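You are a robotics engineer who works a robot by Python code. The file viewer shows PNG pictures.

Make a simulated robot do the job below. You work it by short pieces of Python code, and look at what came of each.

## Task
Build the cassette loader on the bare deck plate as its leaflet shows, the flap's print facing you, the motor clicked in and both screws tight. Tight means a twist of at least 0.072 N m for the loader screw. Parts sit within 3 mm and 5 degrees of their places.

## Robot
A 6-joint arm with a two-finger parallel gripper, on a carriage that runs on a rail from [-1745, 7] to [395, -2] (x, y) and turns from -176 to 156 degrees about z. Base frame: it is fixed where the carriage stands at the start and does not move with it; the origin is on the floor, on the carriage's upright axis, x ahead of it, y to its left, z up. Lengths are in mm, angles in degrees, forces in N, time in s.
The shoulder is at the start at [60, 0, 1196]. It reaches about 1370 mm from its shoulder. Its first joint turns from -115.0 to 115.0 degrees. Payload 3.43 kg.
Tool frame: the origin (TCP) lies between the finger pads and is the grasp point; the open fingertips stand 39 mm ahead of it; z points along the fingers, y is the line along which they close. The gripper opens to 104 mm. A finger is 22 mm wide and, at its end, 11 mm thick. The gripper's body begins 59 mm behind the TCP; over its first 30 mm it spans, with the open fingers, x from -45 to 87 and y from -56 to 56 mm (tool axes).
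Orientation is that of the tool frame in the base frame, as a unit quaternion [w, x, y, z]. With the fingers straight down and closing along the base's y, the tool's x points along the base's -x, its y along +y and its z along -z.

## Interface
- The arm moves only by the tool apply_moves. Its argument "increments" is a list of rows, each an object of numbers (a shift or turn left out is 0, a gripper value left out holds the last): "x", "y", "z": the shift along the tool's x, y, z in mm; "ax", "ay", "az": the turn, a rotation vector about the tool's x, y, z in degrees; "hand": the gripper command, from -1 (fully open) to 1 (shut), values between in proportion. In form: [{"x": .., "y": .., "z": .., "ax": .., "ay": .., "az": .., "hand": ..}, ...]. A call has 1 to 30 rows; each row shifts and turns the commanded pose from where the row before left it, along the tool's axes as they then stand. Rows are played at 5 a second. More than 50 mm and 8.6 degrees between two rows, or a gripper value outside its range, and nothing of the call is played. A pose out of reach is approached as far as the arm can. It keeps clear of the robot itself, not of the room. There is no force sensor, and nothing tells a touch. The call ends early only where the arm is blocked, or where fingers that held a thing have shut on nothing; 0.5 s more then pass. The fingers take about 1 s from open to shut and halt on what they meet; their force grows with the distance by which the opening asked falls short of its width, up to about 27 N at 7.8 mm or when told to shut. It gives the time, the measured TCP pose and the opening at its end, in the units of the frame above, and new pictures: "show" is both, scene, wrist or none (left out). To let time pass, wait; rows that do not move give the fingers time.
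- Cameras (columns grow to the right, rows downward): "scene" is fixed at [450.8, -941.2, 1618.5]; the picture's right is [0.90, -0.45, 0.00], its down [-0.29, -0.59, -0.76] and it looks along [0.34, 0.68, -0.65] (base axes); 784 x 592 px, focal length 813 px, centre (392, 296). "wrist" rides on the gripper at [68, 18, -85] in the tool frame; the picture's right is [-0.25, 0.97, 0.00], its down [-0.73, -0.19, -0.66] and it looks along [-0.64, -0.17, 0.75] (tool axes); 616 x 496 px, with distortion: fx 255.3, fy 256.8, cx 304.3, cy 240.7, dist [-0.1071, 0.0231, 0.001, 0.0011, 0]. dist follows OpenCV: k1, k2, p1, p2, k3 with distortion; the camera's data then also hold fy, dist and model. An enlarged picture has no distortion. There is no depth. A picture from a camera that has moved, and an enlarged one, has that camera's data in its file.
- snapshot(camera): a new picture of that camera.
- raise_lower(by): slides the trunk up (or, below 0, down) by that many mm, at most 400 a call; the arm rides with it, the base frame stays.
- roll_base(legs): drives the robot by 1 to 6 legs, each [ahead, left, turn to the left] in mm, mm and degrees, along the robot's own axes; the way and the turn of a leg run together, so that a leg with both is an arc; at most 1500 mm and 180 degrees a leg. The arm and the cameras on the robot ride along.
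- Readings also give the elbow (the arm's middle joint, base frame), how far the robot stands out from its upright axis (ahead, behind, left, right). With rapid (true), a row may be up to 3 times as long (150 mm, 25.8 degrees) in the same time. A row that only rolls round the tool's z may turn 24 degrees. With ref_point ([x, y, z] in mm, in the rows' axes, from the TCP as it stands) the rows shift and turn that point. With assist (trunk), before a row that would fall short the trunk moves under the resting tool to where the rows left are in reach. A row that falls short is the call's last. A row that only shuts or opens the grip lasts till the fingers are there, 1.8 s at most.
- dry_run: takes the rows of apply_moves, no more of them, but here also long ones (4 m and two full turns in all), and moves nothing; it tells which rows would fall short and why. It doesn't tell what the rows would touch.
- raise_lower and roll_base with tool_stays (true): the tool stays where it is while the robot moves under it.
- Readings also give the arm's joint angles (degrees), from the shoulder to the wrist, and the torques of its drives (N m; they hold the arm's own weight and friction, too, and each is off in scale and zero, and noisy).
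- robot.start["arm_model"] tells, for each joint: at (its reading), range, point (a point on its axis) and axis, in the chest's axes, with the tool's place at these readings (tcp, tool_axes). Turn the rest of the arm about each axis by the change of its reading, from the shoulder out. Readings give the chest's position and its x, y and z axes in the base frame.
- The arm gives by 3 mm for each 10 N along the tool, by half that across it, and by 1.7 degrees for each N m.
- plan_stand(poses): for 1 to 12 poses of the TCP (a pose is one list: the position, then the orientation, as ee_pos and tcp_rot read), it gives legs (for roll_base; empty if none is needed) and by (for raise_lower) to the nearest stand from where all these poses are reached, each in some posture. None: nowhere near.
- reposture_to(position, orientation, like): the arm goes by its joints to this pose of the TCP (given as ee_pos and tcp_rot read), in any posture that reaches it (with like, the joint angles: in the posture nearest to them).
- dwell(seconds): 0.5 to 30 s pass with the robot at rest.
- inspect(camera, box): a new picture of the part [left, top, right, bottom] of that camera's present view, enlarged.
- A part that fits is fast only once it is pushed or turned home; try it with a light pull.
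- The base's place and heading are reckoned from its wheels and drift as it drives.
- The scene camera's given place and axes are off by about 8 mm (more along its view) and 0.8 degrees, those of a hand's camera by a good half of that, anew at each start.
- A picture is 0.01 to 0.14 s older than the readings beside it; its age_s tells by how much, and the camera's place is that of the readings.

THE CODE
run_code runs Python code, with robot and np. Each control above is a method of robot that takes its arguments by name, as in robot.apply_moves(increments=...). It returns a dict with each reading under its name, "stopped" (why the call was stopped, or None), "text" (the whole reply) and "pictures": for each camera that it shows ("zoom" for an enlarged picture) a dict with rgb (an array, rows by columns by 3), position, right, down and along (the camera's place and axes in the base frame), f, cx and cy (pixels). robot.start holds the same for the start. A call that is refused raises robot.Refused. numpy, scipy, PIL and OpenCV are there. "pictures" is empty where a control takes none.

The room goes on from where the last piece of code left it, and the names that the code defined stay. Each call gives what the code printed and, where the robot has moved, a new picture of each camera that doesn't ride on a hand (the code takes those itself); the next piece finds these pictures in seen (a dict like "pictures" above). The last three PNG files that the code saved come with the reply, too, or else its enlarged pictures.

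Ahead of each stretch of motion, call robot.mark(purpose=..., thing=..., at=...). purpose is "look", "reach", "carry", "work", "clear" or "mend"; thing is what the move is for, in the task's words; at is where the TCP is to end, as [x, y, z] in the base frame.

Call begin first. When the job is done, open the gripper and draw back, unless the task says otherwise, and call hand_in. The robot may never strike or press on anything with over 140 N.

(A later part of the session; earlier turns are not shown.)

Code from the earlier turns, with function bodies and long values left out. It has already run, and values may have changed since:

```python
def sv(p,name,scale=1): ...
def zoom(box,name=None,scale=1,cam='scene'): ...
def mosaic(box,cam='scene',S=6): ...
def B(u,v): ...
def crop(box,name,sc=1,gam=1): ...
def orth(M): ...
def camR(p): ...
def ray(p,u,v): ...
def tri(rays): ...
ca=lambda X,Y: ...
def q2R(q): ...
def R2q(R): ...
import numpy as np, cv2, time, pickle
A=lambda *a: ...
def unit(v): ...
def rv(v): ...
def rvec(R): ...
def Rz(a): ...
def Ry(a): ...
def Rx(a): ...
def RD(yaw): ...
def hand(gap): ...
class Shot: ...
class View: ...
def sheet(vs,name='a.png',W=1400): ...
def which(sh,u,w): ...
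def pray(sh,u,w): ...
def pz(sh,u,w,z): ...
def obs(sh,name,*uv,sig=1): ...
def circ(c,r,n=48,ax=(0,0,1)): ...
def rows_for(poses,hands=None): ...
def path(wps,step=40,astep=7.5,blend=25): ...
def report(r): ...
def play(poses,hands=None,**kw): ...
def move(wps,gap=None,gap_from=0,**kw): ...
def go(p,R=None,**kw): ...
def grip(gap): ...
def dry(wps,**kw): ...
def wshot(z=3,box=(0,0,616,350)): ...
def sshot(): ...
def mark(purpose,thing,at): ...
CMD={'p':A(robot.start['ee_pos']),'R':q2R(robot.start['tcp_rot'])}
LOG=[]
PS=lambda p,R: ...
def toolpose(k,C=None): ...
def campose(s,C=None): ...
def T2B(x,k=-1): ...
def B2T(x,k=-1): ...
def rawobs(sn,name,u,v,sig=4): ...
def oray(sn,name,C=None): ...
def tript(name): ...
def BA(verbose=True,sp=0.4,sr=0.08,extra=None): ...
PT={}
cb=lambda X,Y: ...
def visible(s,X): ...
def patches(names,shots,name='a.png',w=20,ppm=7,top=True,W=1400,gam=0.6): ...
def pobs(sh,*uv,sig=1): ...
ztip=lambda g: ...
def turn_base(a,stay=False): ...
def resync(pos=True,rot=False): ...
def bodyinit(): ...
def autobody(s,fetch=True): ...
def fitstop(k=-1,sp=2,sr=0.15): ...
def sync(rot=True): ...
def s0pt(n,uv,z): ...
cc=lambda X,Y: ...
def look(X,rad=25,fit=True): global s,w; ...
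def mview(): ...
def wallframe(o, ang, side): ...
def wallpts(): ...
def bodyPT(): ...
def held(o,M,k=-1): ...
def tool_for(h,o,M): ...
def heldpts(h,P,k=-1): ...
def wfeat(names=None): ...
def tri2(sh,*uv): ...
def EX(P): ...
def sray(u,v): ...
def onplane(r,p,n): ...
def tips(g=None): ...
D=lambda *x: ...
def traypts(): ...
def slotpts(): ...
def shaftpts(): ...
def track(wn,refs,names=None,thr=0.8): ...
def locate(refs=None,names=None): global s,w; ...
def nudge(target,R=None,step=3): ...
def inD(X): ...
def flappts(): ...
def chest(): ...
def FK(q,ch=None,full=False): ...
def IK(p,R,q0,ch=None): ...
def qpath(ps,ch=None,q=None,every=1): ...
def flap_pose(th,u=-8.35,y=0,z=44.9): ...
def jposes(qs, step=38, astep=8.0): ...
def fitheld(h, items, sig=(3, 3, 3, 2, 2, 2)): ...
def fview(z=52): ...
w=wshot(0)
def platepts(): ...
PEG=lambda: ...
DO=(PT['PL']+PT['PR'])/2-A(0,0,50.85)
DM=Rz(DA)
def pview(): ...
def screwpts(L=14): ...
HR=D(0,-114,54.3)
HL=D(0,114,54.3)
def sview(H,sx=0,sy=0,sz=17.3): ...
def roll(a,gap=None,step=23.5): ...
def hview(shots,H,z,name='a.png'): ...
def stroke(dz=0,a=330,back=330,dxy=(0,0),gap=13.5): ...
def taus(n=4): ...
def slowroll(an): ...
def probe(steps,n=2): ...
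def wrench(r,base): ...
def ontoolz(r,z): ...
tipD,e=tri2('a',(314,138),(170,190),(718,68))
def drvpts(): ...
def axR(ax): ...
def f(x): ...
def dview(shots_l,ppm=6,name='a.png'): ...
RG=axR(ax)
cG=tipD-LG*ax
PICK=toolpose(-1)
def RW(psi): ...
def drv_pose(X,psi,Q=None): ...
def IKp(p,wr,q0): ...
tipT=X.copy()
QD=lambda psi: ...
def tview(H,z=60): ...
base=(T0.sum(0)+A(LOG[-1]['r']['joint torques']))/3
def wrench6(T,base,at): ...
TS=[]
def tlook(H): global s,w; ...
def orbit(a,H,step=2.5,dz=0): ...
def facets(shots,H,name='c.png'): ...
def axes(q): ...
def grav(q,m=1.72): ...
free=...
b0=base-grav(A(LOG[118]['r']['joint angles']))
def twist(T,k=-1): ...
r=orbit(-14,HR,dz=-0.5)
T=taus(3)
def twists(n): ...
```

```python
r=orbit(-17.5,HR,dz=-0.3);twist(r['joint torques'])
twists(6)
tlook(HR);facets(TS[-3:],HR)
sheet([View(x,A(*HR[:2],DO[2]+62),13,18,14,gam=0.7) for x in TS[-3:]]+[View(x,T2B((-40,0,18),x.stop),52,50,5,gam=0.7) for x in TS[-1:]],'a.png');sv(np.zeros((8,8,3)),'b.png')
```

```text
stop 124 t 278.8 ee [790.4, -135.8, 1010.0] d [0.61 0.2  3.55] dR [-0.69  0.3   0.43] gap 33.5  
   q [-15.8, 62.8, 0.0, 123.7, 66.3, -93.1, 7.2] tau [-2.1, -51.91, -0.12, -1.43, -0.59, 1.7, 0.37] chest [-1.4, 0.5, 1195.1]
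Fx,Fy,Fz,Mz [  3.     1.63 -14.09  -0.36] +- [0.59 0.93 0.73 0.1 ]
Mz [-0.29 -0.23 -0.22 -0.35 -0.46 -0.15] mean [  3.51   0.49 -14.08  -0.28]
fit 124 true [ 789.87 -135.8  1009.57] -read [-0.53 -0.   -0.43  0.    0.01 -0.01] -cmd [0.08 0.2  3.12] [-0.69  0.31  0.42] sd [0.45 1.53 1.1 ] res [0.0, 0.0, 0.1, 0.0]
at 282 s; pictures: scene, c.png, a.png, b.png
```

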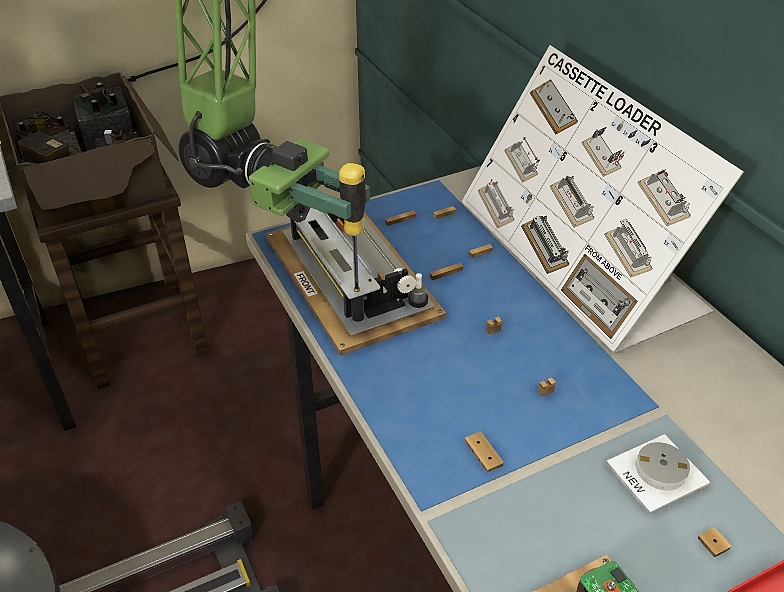

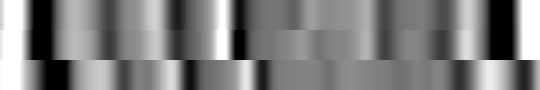

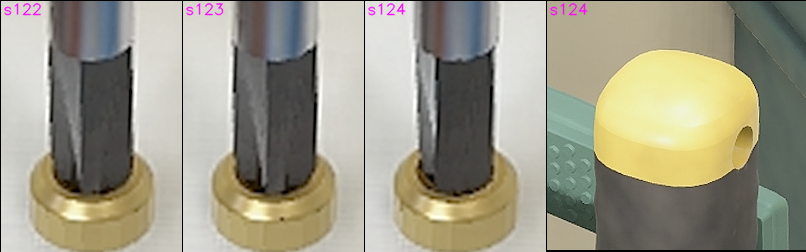

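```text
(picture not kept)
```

```python
mark('clear','screw',CMD['p']+A(0,0,35))
c=A(*HR[:2],0)
move([(c+Rz(2)@(CMD['p']-c)+A(0,0,10),Rz(2)@CMD['R'],5),(c+Rz(22)@(CMD['p']-c)+A(0,0,40),Rz(22)@CMD['R'],15)])
mark('carry','screwdriver',drv_pose(D(0,114,55),0,QD(-10))[0])
turn_base(16)
resync(True,True)
move([(*drv_pose(D(0,114,78),0,QD(-10)),15),(*drv_pose(D(0,114,66),0,QD(-10)),6)])
s=sshot();autobody(s);fitstop();s.at(HL+A(0,0,6));s.at(HR)
print('tip',inD(T2B(tipT)))
sheet([View(s,A(*HL[:2],DO[2]+64),20,26,18,gam=0.6).dots(T2B(tipT),r=2).dots([A(*HL[:2],DO[2]+k) for k in (55,58,62,66,70,74,78)],(0,200,0))]+[View(x,D(0,-114,58),14,14,24,top=True,gam=0.7) for x in ('s117',s)])
```

```text
stop 125 t 283.6 ee [784.3, -138.3, 1047.8] d [-0.1   1.98  1.35] dR [0.19 0.09 0.19] gap 33.5  
   q [-10.9, 59.4, 0.0, 133.8, 40.3, -99.9, 10.5] tau [-1.1, -56.78, 0.37, 0.09, 0.31, -1.74, -0.01] chest [0.1, 0.3, 1196.6]
stop 126 t 285.0 ee [791.8, 82.1, 1046.8] d [-1.    1.89  0.35] dR [0.2  0.18 0.17] gap 33.5  
   q [-10.9, 59.4, 0.0, 133.8, 40.3, -99.9, 10.5] tau [-0.78, -56.17, 0.05, 0.25, 0.23, -1.76, -0.04] chest [0.0, 0.3, 1196.6]
[1.9, -0.4, 5.9] [0.995, 0.1003, -0.0001]
stop 127 t 286.4 ee [783.4, 81.2, 1021.3] d [2.24 1.59 0.65] dR [ 0.07  0.16 -0.22] gap 33.5  
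   q [-6.7, 62.7, 0.0, 136.9, 23.9, -107.9, 9.8] tau [-0.27, -57.72, 0.23, 2.03, 0.32, -1.63, -0.01] chest [-0.1, 0.3, 1196.6]
fit 127 true [ 782.06   81.22 1020.68] -read [-1.34  0.02 -0.62  0.01 -0.01 -0.01] -cmd [0.9  1.6  0.03] [ 0.07  0.16 -0.23] sd [0.41 1.61 1.01] res [0.0, 0.0, 0.0, 0.0]
tip [  0.46 115.73  65.98]
at 286 s; pictures: scene, a.png
```

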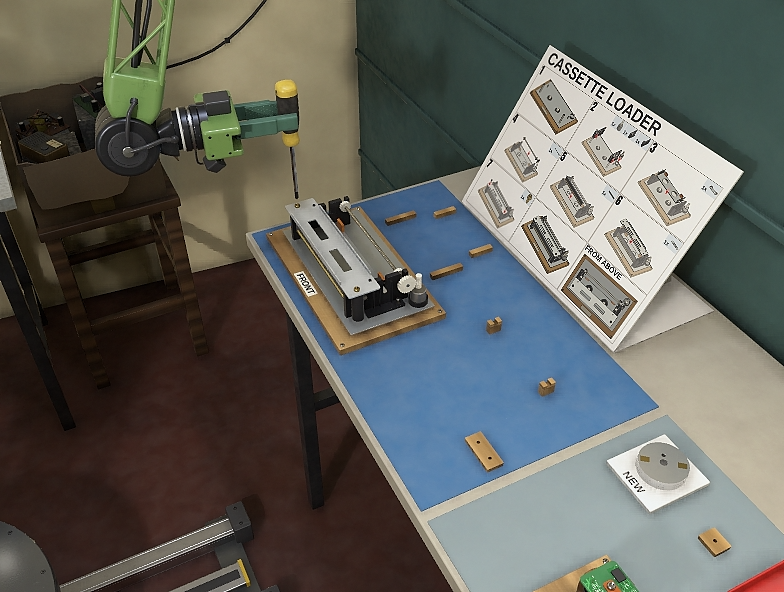

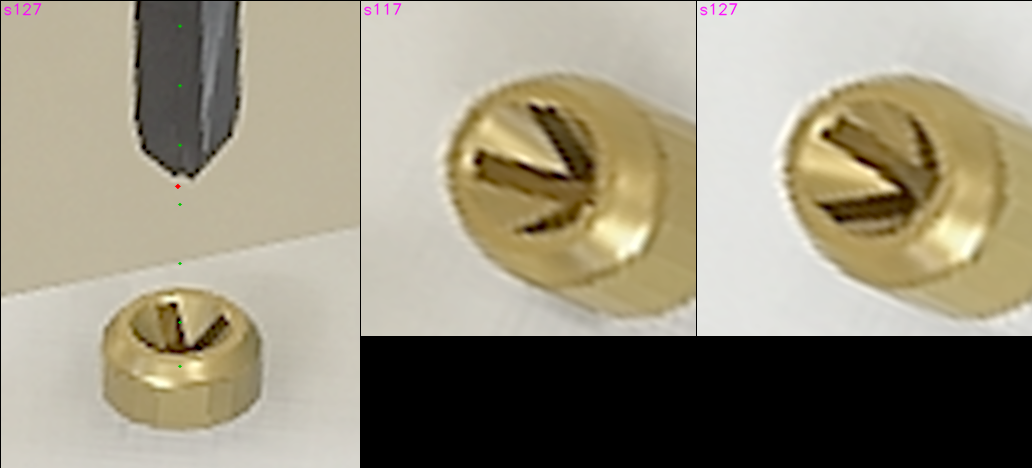

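```python
sync(False)
move([(CMD['p']+A(-0.4,-1.7,-6.5),None,2.5)])
s=sshot();autobody(s);fitstop();tview(HL)
T0=taus(3);qq=A(LOG[-1]['r']['joint angles']);print(T0.mean(0)-grav(qq),b0)
```

```text
stop 128 t 287.6 ee [779.7, 78.9, 1013.1] d [-1.96 -0.62 -1.08] dR [ 0.15  0.16 -0.31] gap 33.5  
   q [-6.5, 63.4, 0.0, 136.9, 23.8, -108.6, 10.1] tau [-0.63, -57.11, -0.1, 2.59, 0.26, -1.7, -0.01] chest [-0.1, 0.2, 1196.6]
fit 128 true [ 780.33   79.4  1014.21] -read [ 0.63  0.5   1.11 -0.01  0.01 -0.  ] -cmd [-1.33 -0.12  0.03] [ 0.14  0.17 -0.31] sd [0.41 1.63 1.03] res [0.0, 0.0, 0.0, 0.0]
tip [ -1.3  114.06  59.5 ]
tau7 [ 0.02  0.03 -0.11] mean [ -0.88 -57.1    0.34   2.34   0.26  -1.77  -0.02]
[ -0.88 -55.51   0.34   3.93   0.03  -0.06  -0.02] [ -0.57 -55.44   0.03   4.4    0.04   0.04  -0.03]
at 289 s; pictures: scene, a.png
```

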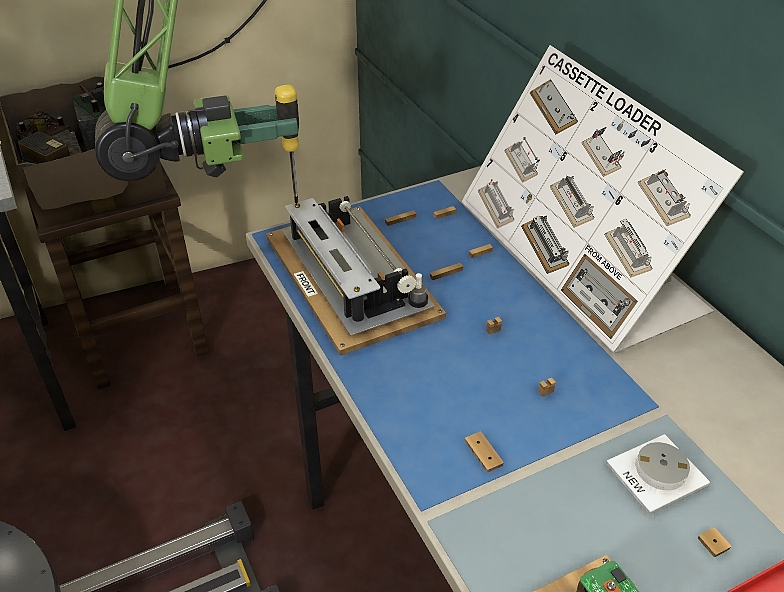

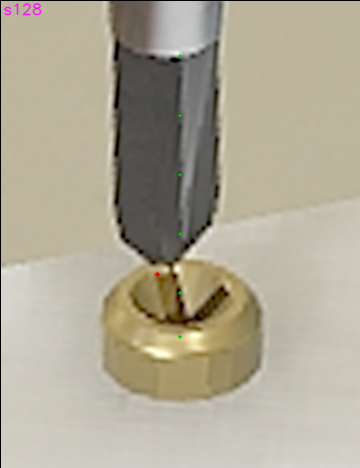

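```python
mark('work','screw',CMD['p']+A(1,0,-5))
r=move([(CMD['p']+A(0.85,-0.3,-1.2),None,1.6),(CMD['p']+A(0.85,-0.3,-6.8),None,1.6)]);twist(r['joint torques'])
s=sshot();autobody(s);fitstop();tview(HL);TS=[s]
```

```text
stop 129 t 290.4 ee [780.8, 77.8, 1009.7] d [-1.71 -1.42  2.32] dR [ 0.21 -0.01 -0.23] gap 33.5  
   q [-6.4, 64.0, 0.0, 136.6, 23.8, -109.0, 10.2] tau [-1.05, -50.75, -0.01, 2.63, 0.11, 0.46, 0.01] chest [-0.4, 0.2, 1196.8]
Fx,Fy,Fz,Mz [ 1.4   0.13 -9.95 -0.23] +- [1.11 0.38 0.81 0.12]
fit 129 true [ 780.71   77.82 1009.56] -read [-0.09  0.02 -0.14  0.    0.   -0.  ] -cmd [-1.8  -1.4   2.18] [ 0.22 -0.01 -0.23] sd [0.41 1.6  1.02] res [0.0, 0.0, 0.0, 0.0]
tip [ -0.44 112.7   54.9 ]
at 290 s; pictures: scene, a.png
```

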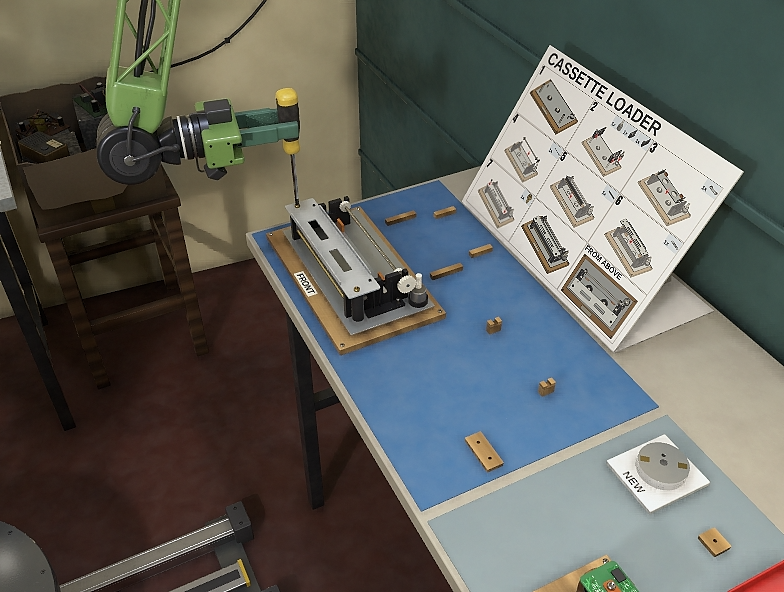

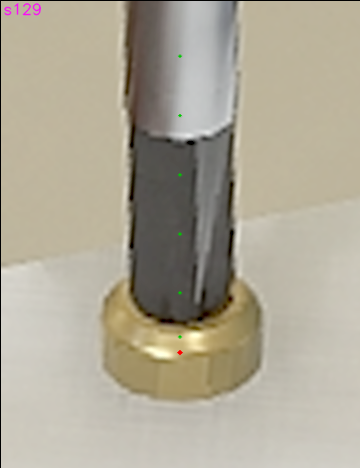

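```python
c=A(*HL[:2],0)
t=robot.dry_run(increments=rows_for([(c+Rz(a)@(CMD['p']-c),Rz(a)@CMD['R']) for a in np.linspace(-5,-53,10)]))['text'];print(t);assert t.startswith('every')
r=orbit(-51,HL,step=4,dz=-0.8);twist(r['joint torques'])
twists(6)
tlook(HL);sv(np.zeros((8,8,3)),'b.png')
```

```text
every row is in reach
stop 130 t 293.6 ee [788.3, 88.3, 1008.9] d [-2.76 -2.4   2.32] dR [-0.61  0.44  0.43] gap 33.2  
   q [-17.5, 63.0, 0.0, 117.4, 83.8, -90.3, 1.5] tau [-0.84, -55.94, 0.26, -4.26, -0.48, 0.7, 0.49] chest [-1.3, 0.6, 1195.2]
Fx,Fy,Fz,Mz [ 3.27  3.62 -8.56 -0.57] +- [0.54 0.83 0.67 0.1 ]
Mz [-0.52 -0.36 -0.44 -0.4  -0.23 -0.38] mean [ 2.91  3.87 -8.23 -0.39]
fit 130 true [ 788.61   88.33 1008.91] -read [ 0.31  0.03  0.01  0.01 -0.   -0.02] -cmd [-2.46 -2.37  2.33] [-0.61  0.44  0.41] sd [0.4  1.66 0.96] res [0.0, 0.0, 0.0, 0.1]
at 297 s; pictures: scene, a.png, b.png
```

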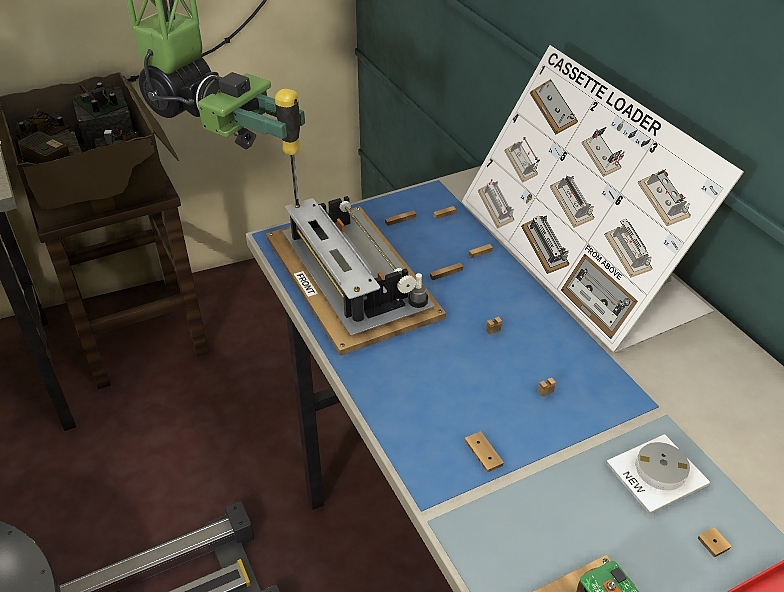

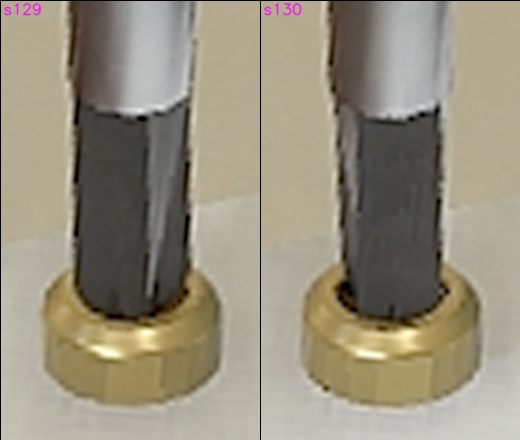

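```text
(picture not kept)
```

```python
mark('clear','screw',CMD['p']+A(0,0,45))
move([(c+Rz(2)@(CMD['p']-c)+A(-1,-1,10),Rz(2)@CMD['R'],5),(c+Rz(25)@(CMD['p']-c)+A(0,-5,48),Rz(25)@CMD['R'],15)])
s=sshot();autobody(s);fitstop();s.at(HL);s.at(HR);s.at(T2B(tipT));s.at(T2B((-30,0,18)))
sheet([View(x,D(0,y,58),14,14,20,top=True,gam=0.7) for x,y in (('s127',114),(s,114),(s,-114))]+[View(s,T2B(tipT),20,20,14).dots(T2B(tipT),r=2)])
```

```text
stop 131 t 298.5 ee [783.9, 78.0, 1057.0] d [-1.68 -3.04  2.42] dR [ 0.19 -0.12 -0.18] gap 33.2  
   q [-14.0, 58.3, 0.0, 130.6, 56.3, -94.9, 9.5] tau [0.03, -56.23, 0.35, -0.5, 0.26, -1.8, -0.01] chest [-0.9, 0.5, 1195.2]
fit 131 true [ 783.72   77.99 1056.71] -read [-0.18 -0.01 -0.29  0.    0.   -0.  ] -cmd [-1.85 -3.05  2.13] [ 0.19 -0.12 -0.18] sd [0.37 1.67 0.95] res [0.0, 0.0, 0.0]
at 298 s; pictures: scene, a.png
```

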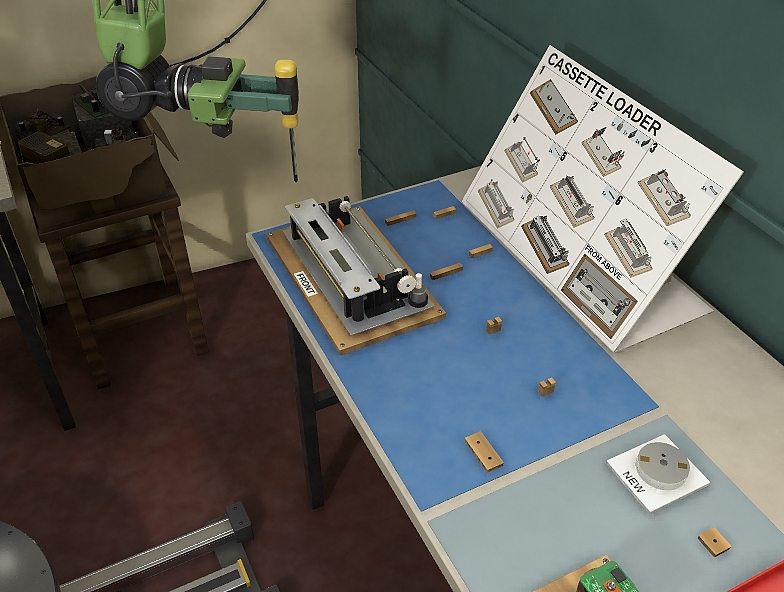

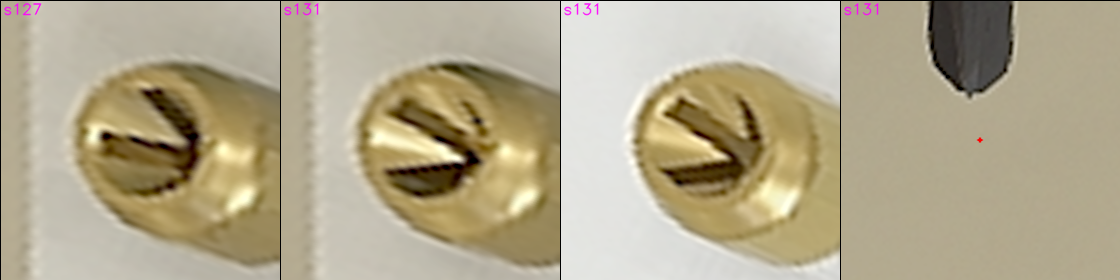

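```python
o,d=pray('a',970,93);p,Q=toolpose(-1);tipT=B2T(onplane((o,d),T2B(tipT),Q[:,0]));print(tipT)
pl=PICK[0]+A(1.3,0,0);mark('carry','screwdriver',pl)
turn_base(-13)
resync(True,True)
q0=IK(CMD['p'],CMD['R'],LOG[-1]['r']['joint angles'])[0]
q5=IK(pl+A(0,0,14),RG,[14,62,0,106,15,12,-122])[0];q4=IK(pl+A(0,0,60),RG,q5)[0]
q3=IKp((778,-258,965),(8,-30,-85),q4);q2=IKp((783,-185,1045),(25,-72,-30),q3)
ps=jposes([q0,q2,q3,q4,q5]);qpath(ps,every=4)
print(np.round([p+R@tipT for p,R in ps]).T)
t=robot.dry_run(increments=rows_for(ps))['text'];print(t)
assert t.startswith('every row') and all((p+R@tipT)[2]>(880 if (p+R@tipT)[1]>-215 else 792) for p,R in ps)
play(ps)
look([cG],30);s.at(T2B(tipT));print(T2B(tipT))
dview([(w,140,90,100,3.5),(s,5,34,35,10)])
```

```text
[152.85  -0.27  15.61]
stop 132 t 299.8 ee [781.6, -104.6, 1057.0] d [-1.65 -3.52  2.42] dR [ 0.19 -0.1  -0.26] gap 33.2  
   q [-14.1, 58.3, 0.0, 130.6, 56.4, -94.9, 9.5] tau [-0.39, -57.62, 0.3, -0.83, 0.26, -1.68, -0.02] chest [-0.8, 0.3, 1195.2]
[1.9, -2.7, -7.4] [0.9915, -0.1298, 0.0]
0 [ 783. -111. 1058.] [-13.   57.6   0.  131.1  54.  -93.7   7.2] 0.0
4 [ 789. -166. 1061.] [ -3.9  52.1   0.  134.7  32.3 -79.8 -17.6] 0.0
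8 [ 778. -203. 1020.] [  2.9  50.8   0.  134.3  18.9 -63.  -43.6] 0.0
12 [ 781. -237.  982.] [  8.3  50.5   0.  129.2   9.7 -43.2 -70.3] 0.0
16 [ 773. -273.  943.] [ 12.3  51.4   0.  120.7   8.6 -15.  -96.9] 0.0
20 [ 771. -284.  870.] [  14.8   58.2    0.   107.8   13.1   15.5 -120.7] 0.0
22 [ 770. -284.  828.] [  14.8   61.5    0.   107.    15.2   13.1 -122.7] 0.0
[[ 791.  780.  766.  751.  736.  721.  705.  693.  685.  683.  684.  689.  695.  702.  709.  715.  722.  730.  738.  748.  760.  760.  759.]
 [-120. -136. -156. -176. -196. -217. -236. -256. -275. -295. -316. -336. -355. -374. -392. -406. -417. -426. -432. -435. -435. -435. -436.]
 [ 905.  907.  911.  916.  920.  922.  921.  920.  921.  923.  927.  931.  936.  940.  943.  941.  932.  920.  904.  882.  844.  816.  803.]]
every row is in reach
stop 133 t 304.9 ee [769.5, -284.7, 826.9] d [-0.61 -0.34 -1.53] dR [0.06 0.21 0.35] gap 33.2  
   q [14.8, 61.6, 0.0, 106.9, 15.3, 13.2, -123.0] tau [-0.59, -64.3, -0.1, -5.63, 0.06, 0.13, -0.06] chest [1.7, 0.0, 1196.0]
fit 133 true [ 768.75 -284.52  827.14] -read [-0.75  0.18  0.24 -0.    0.02 -0.05] -cmd [-1.37 -0.16 -1.29] [0.06 0.23 0.31] sd [0.53 0.98 1.09] res [0.0, 0.1, 0.0]
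[ 758.09 -435.7   801.85]
at 305 s; pictures: scene, a.png
```

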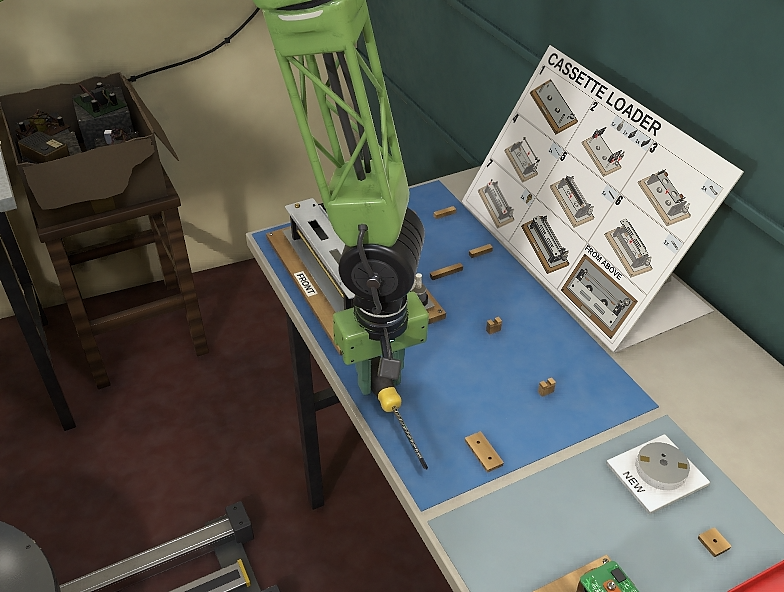

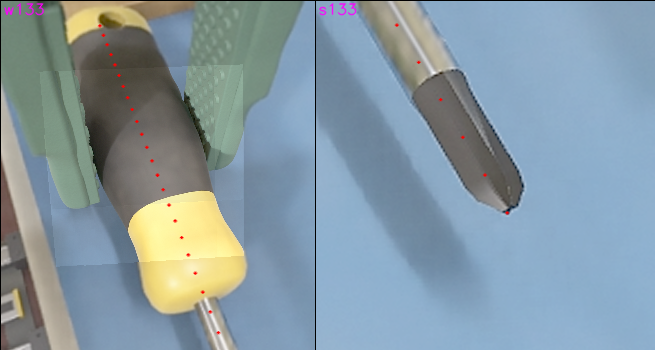

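```python
sync(False)
move([((770.3,-284.4,814.0),None,4)])
mark('clear','screwdriver',(700,-290,990))
grip(44)
robot.dwell(seconds=0.5)
move([(CMD['p']+A(0,2,50),None,20),((700,-290,990),RD(85),40)],gap=104,gap_from=4)
s=sshot();autobody(s);fitstop();s.at(D(30,0,35),130);s.at((765,-330,795),100,4)
w=wshot(0);w.at(D(30,0,35),140,5)
v=View(s,D(35,-5,35),240,250,4.2,gam=0.65)
v.dots(D(0,0,54.2)+platepts()@DM.T).dots(D(76.8,0,41.7)+shaftpts()@DM.T).dots(circ((*PT['ring'][:2],DO[2]+51.5),4.5,12))
sheet([v,View(s,(765,-330,795),120,180,3).dots(tipD+drvpts()@RG.T)]);sheet([View(w,D(20,0,35),260,220,3.5,gam=0.65)],'b.png')
```

```text
stop 134 t 306.4 ee [771.8, -283.1, 815.7] d [1.5 1.3 1.7] dR [0.14 0.12 0.35] gap 33.2  
   q [14.7, 62.6, 0.0, 106.2, 15.6, 12.8, -123.2] tau [-0.44, -63.52, 0.04, -5.32, 0.09, 0.04, -0.01] chest [1.6, -0.1, 1196.0]
stop 135 t 307.4 ee [771.8, -283.1, 815.8] d [1.5 1.3 1.8] dR [0.14 0.12 0.35] gap 44.1  
   q [14.7, 62.6, 0.0, 106.2, 15.7, 12.8, -123.2] tau [-0.75, -62.88, 0.05, -5.51, 0.01, 0.03, 0.06] chest [1.6, 0.0, 1196.0]
stop 136 t 310.6 ee [704.0, -286.6, 992.3] d [4.  3.4 2.3] dR [ 0.25  0.07 -0.03] gap 104.1  
   q [16.0, 46.6, 0.0, 117.7, 0.5, 15.9, -109.0] tau [-0.68, -54.99, -0.09, -7.13, -0.01, 0.15, 0.0] chest [1.6, 0.1, 1196.0]
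fit 136 true [ 703.78 -287.18  991.56] -read [-0.22 -0.58 -0.74 -0.   -0.02  0.02] -cmd [3.78 2.82 1.56] [ 0.24  0.05 -0.01] sd [0.44 0.94 0.81] res [0.0, 0.0, 0.0, 0.0]
at 311 s; pictures: scene, a.png, b.png
```

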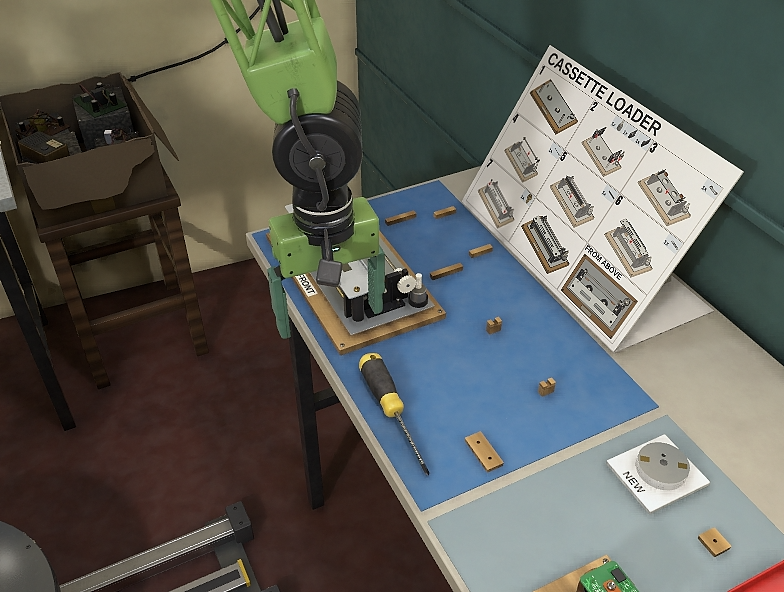

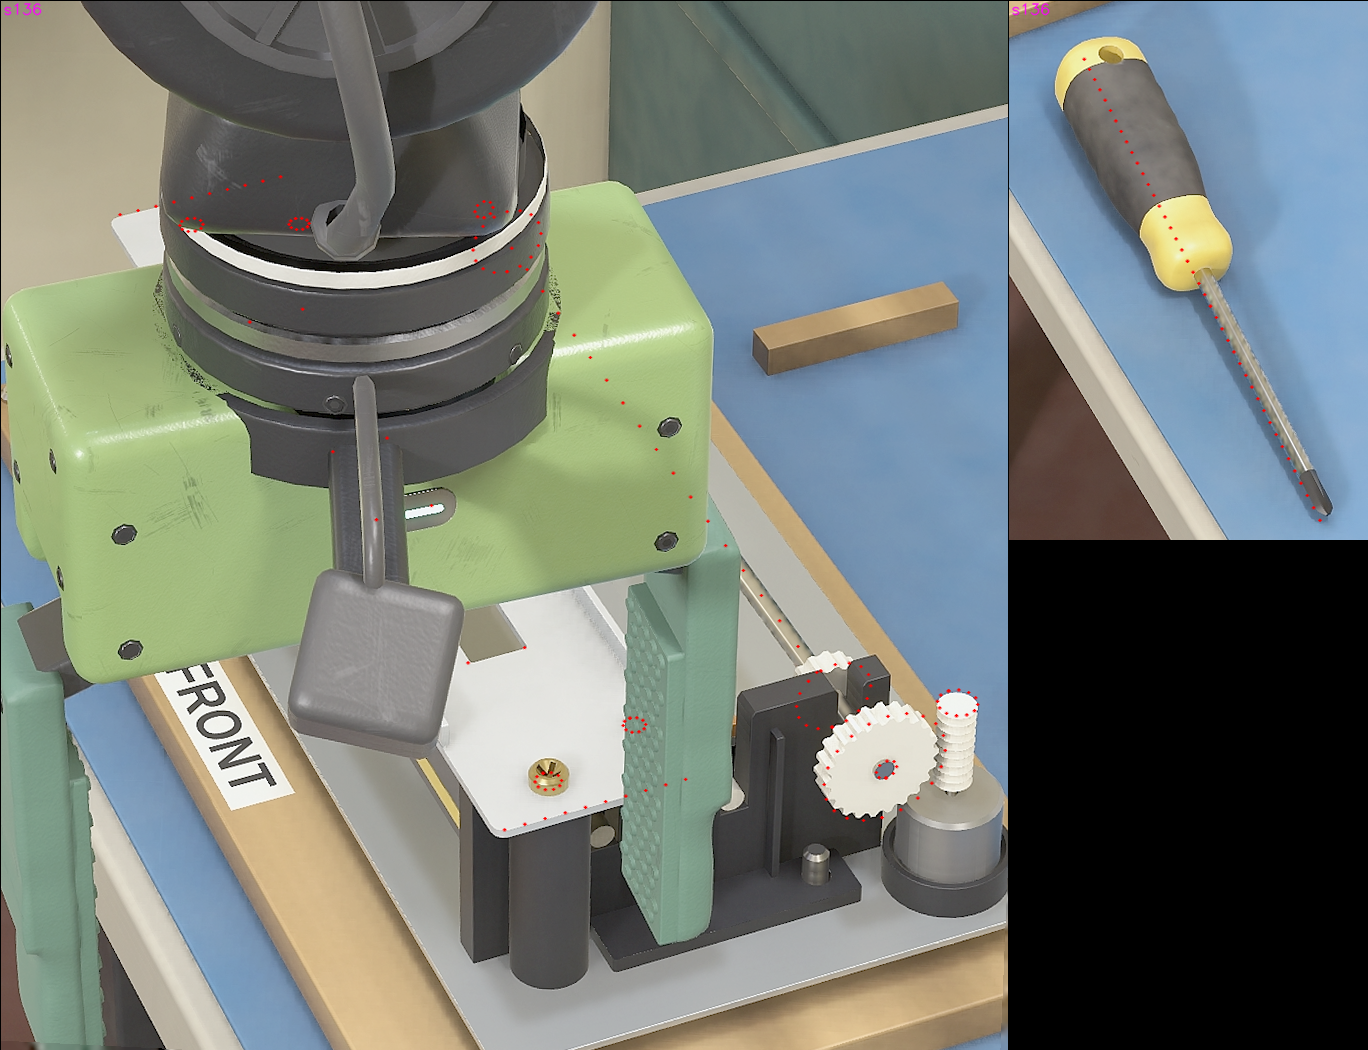

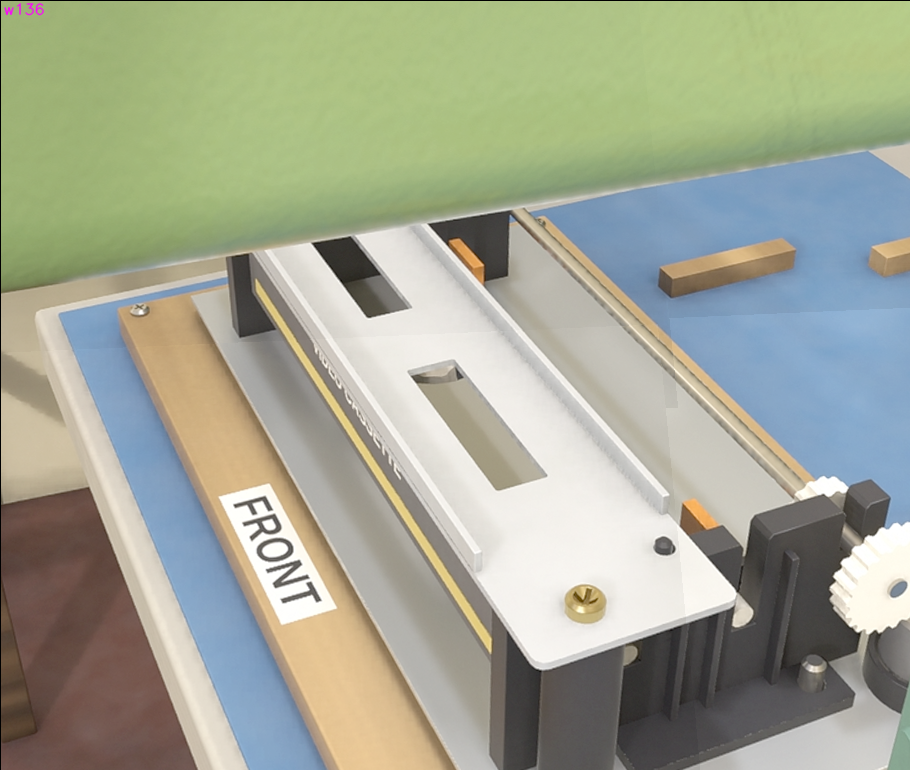

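```python
MV=DM@Ry(-90);oV=D(-8.4,0,44.9)-MV@A(11.8,0,0)
stripe=A([(x,y,2) for x in (-5.3,-10.7,-15) for y in np.linspace(-92,92,24)])
vs=[View(w,D(-8,y,28),45,45,8,gam=0.6).dots(oV+stripe@MV.T) for y in (80,-70)]
vs.append(View('s131',D(30,100,40),125,90,4.5,gam=0.6).dots(D(0,0,54.2)+platepts()@DM.T).dots(D(76.8,0,41.7)+shaftpts()@DM.T))
sheet(vs)
```

```text
at 311 s; pictures: a.png
```

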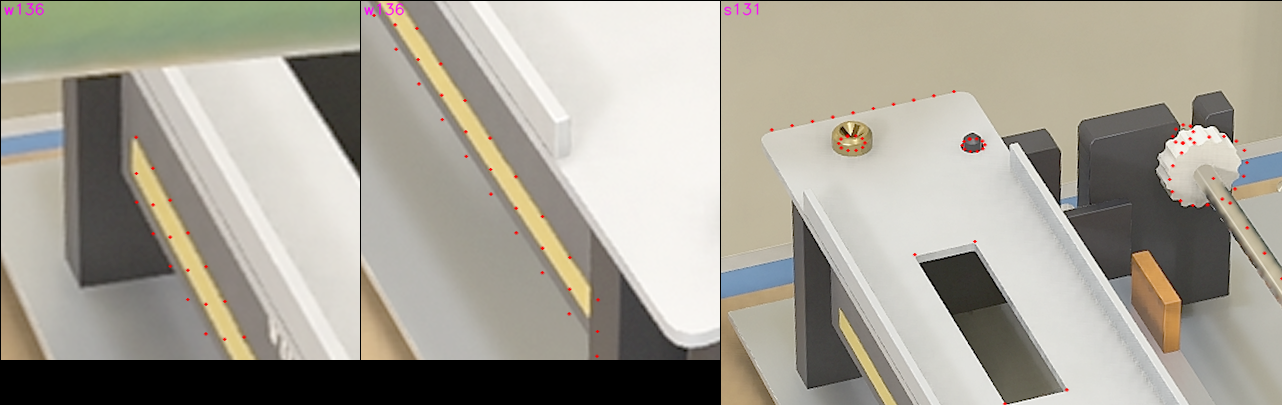

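Request:
hand_in()

```text
Handed in.
```

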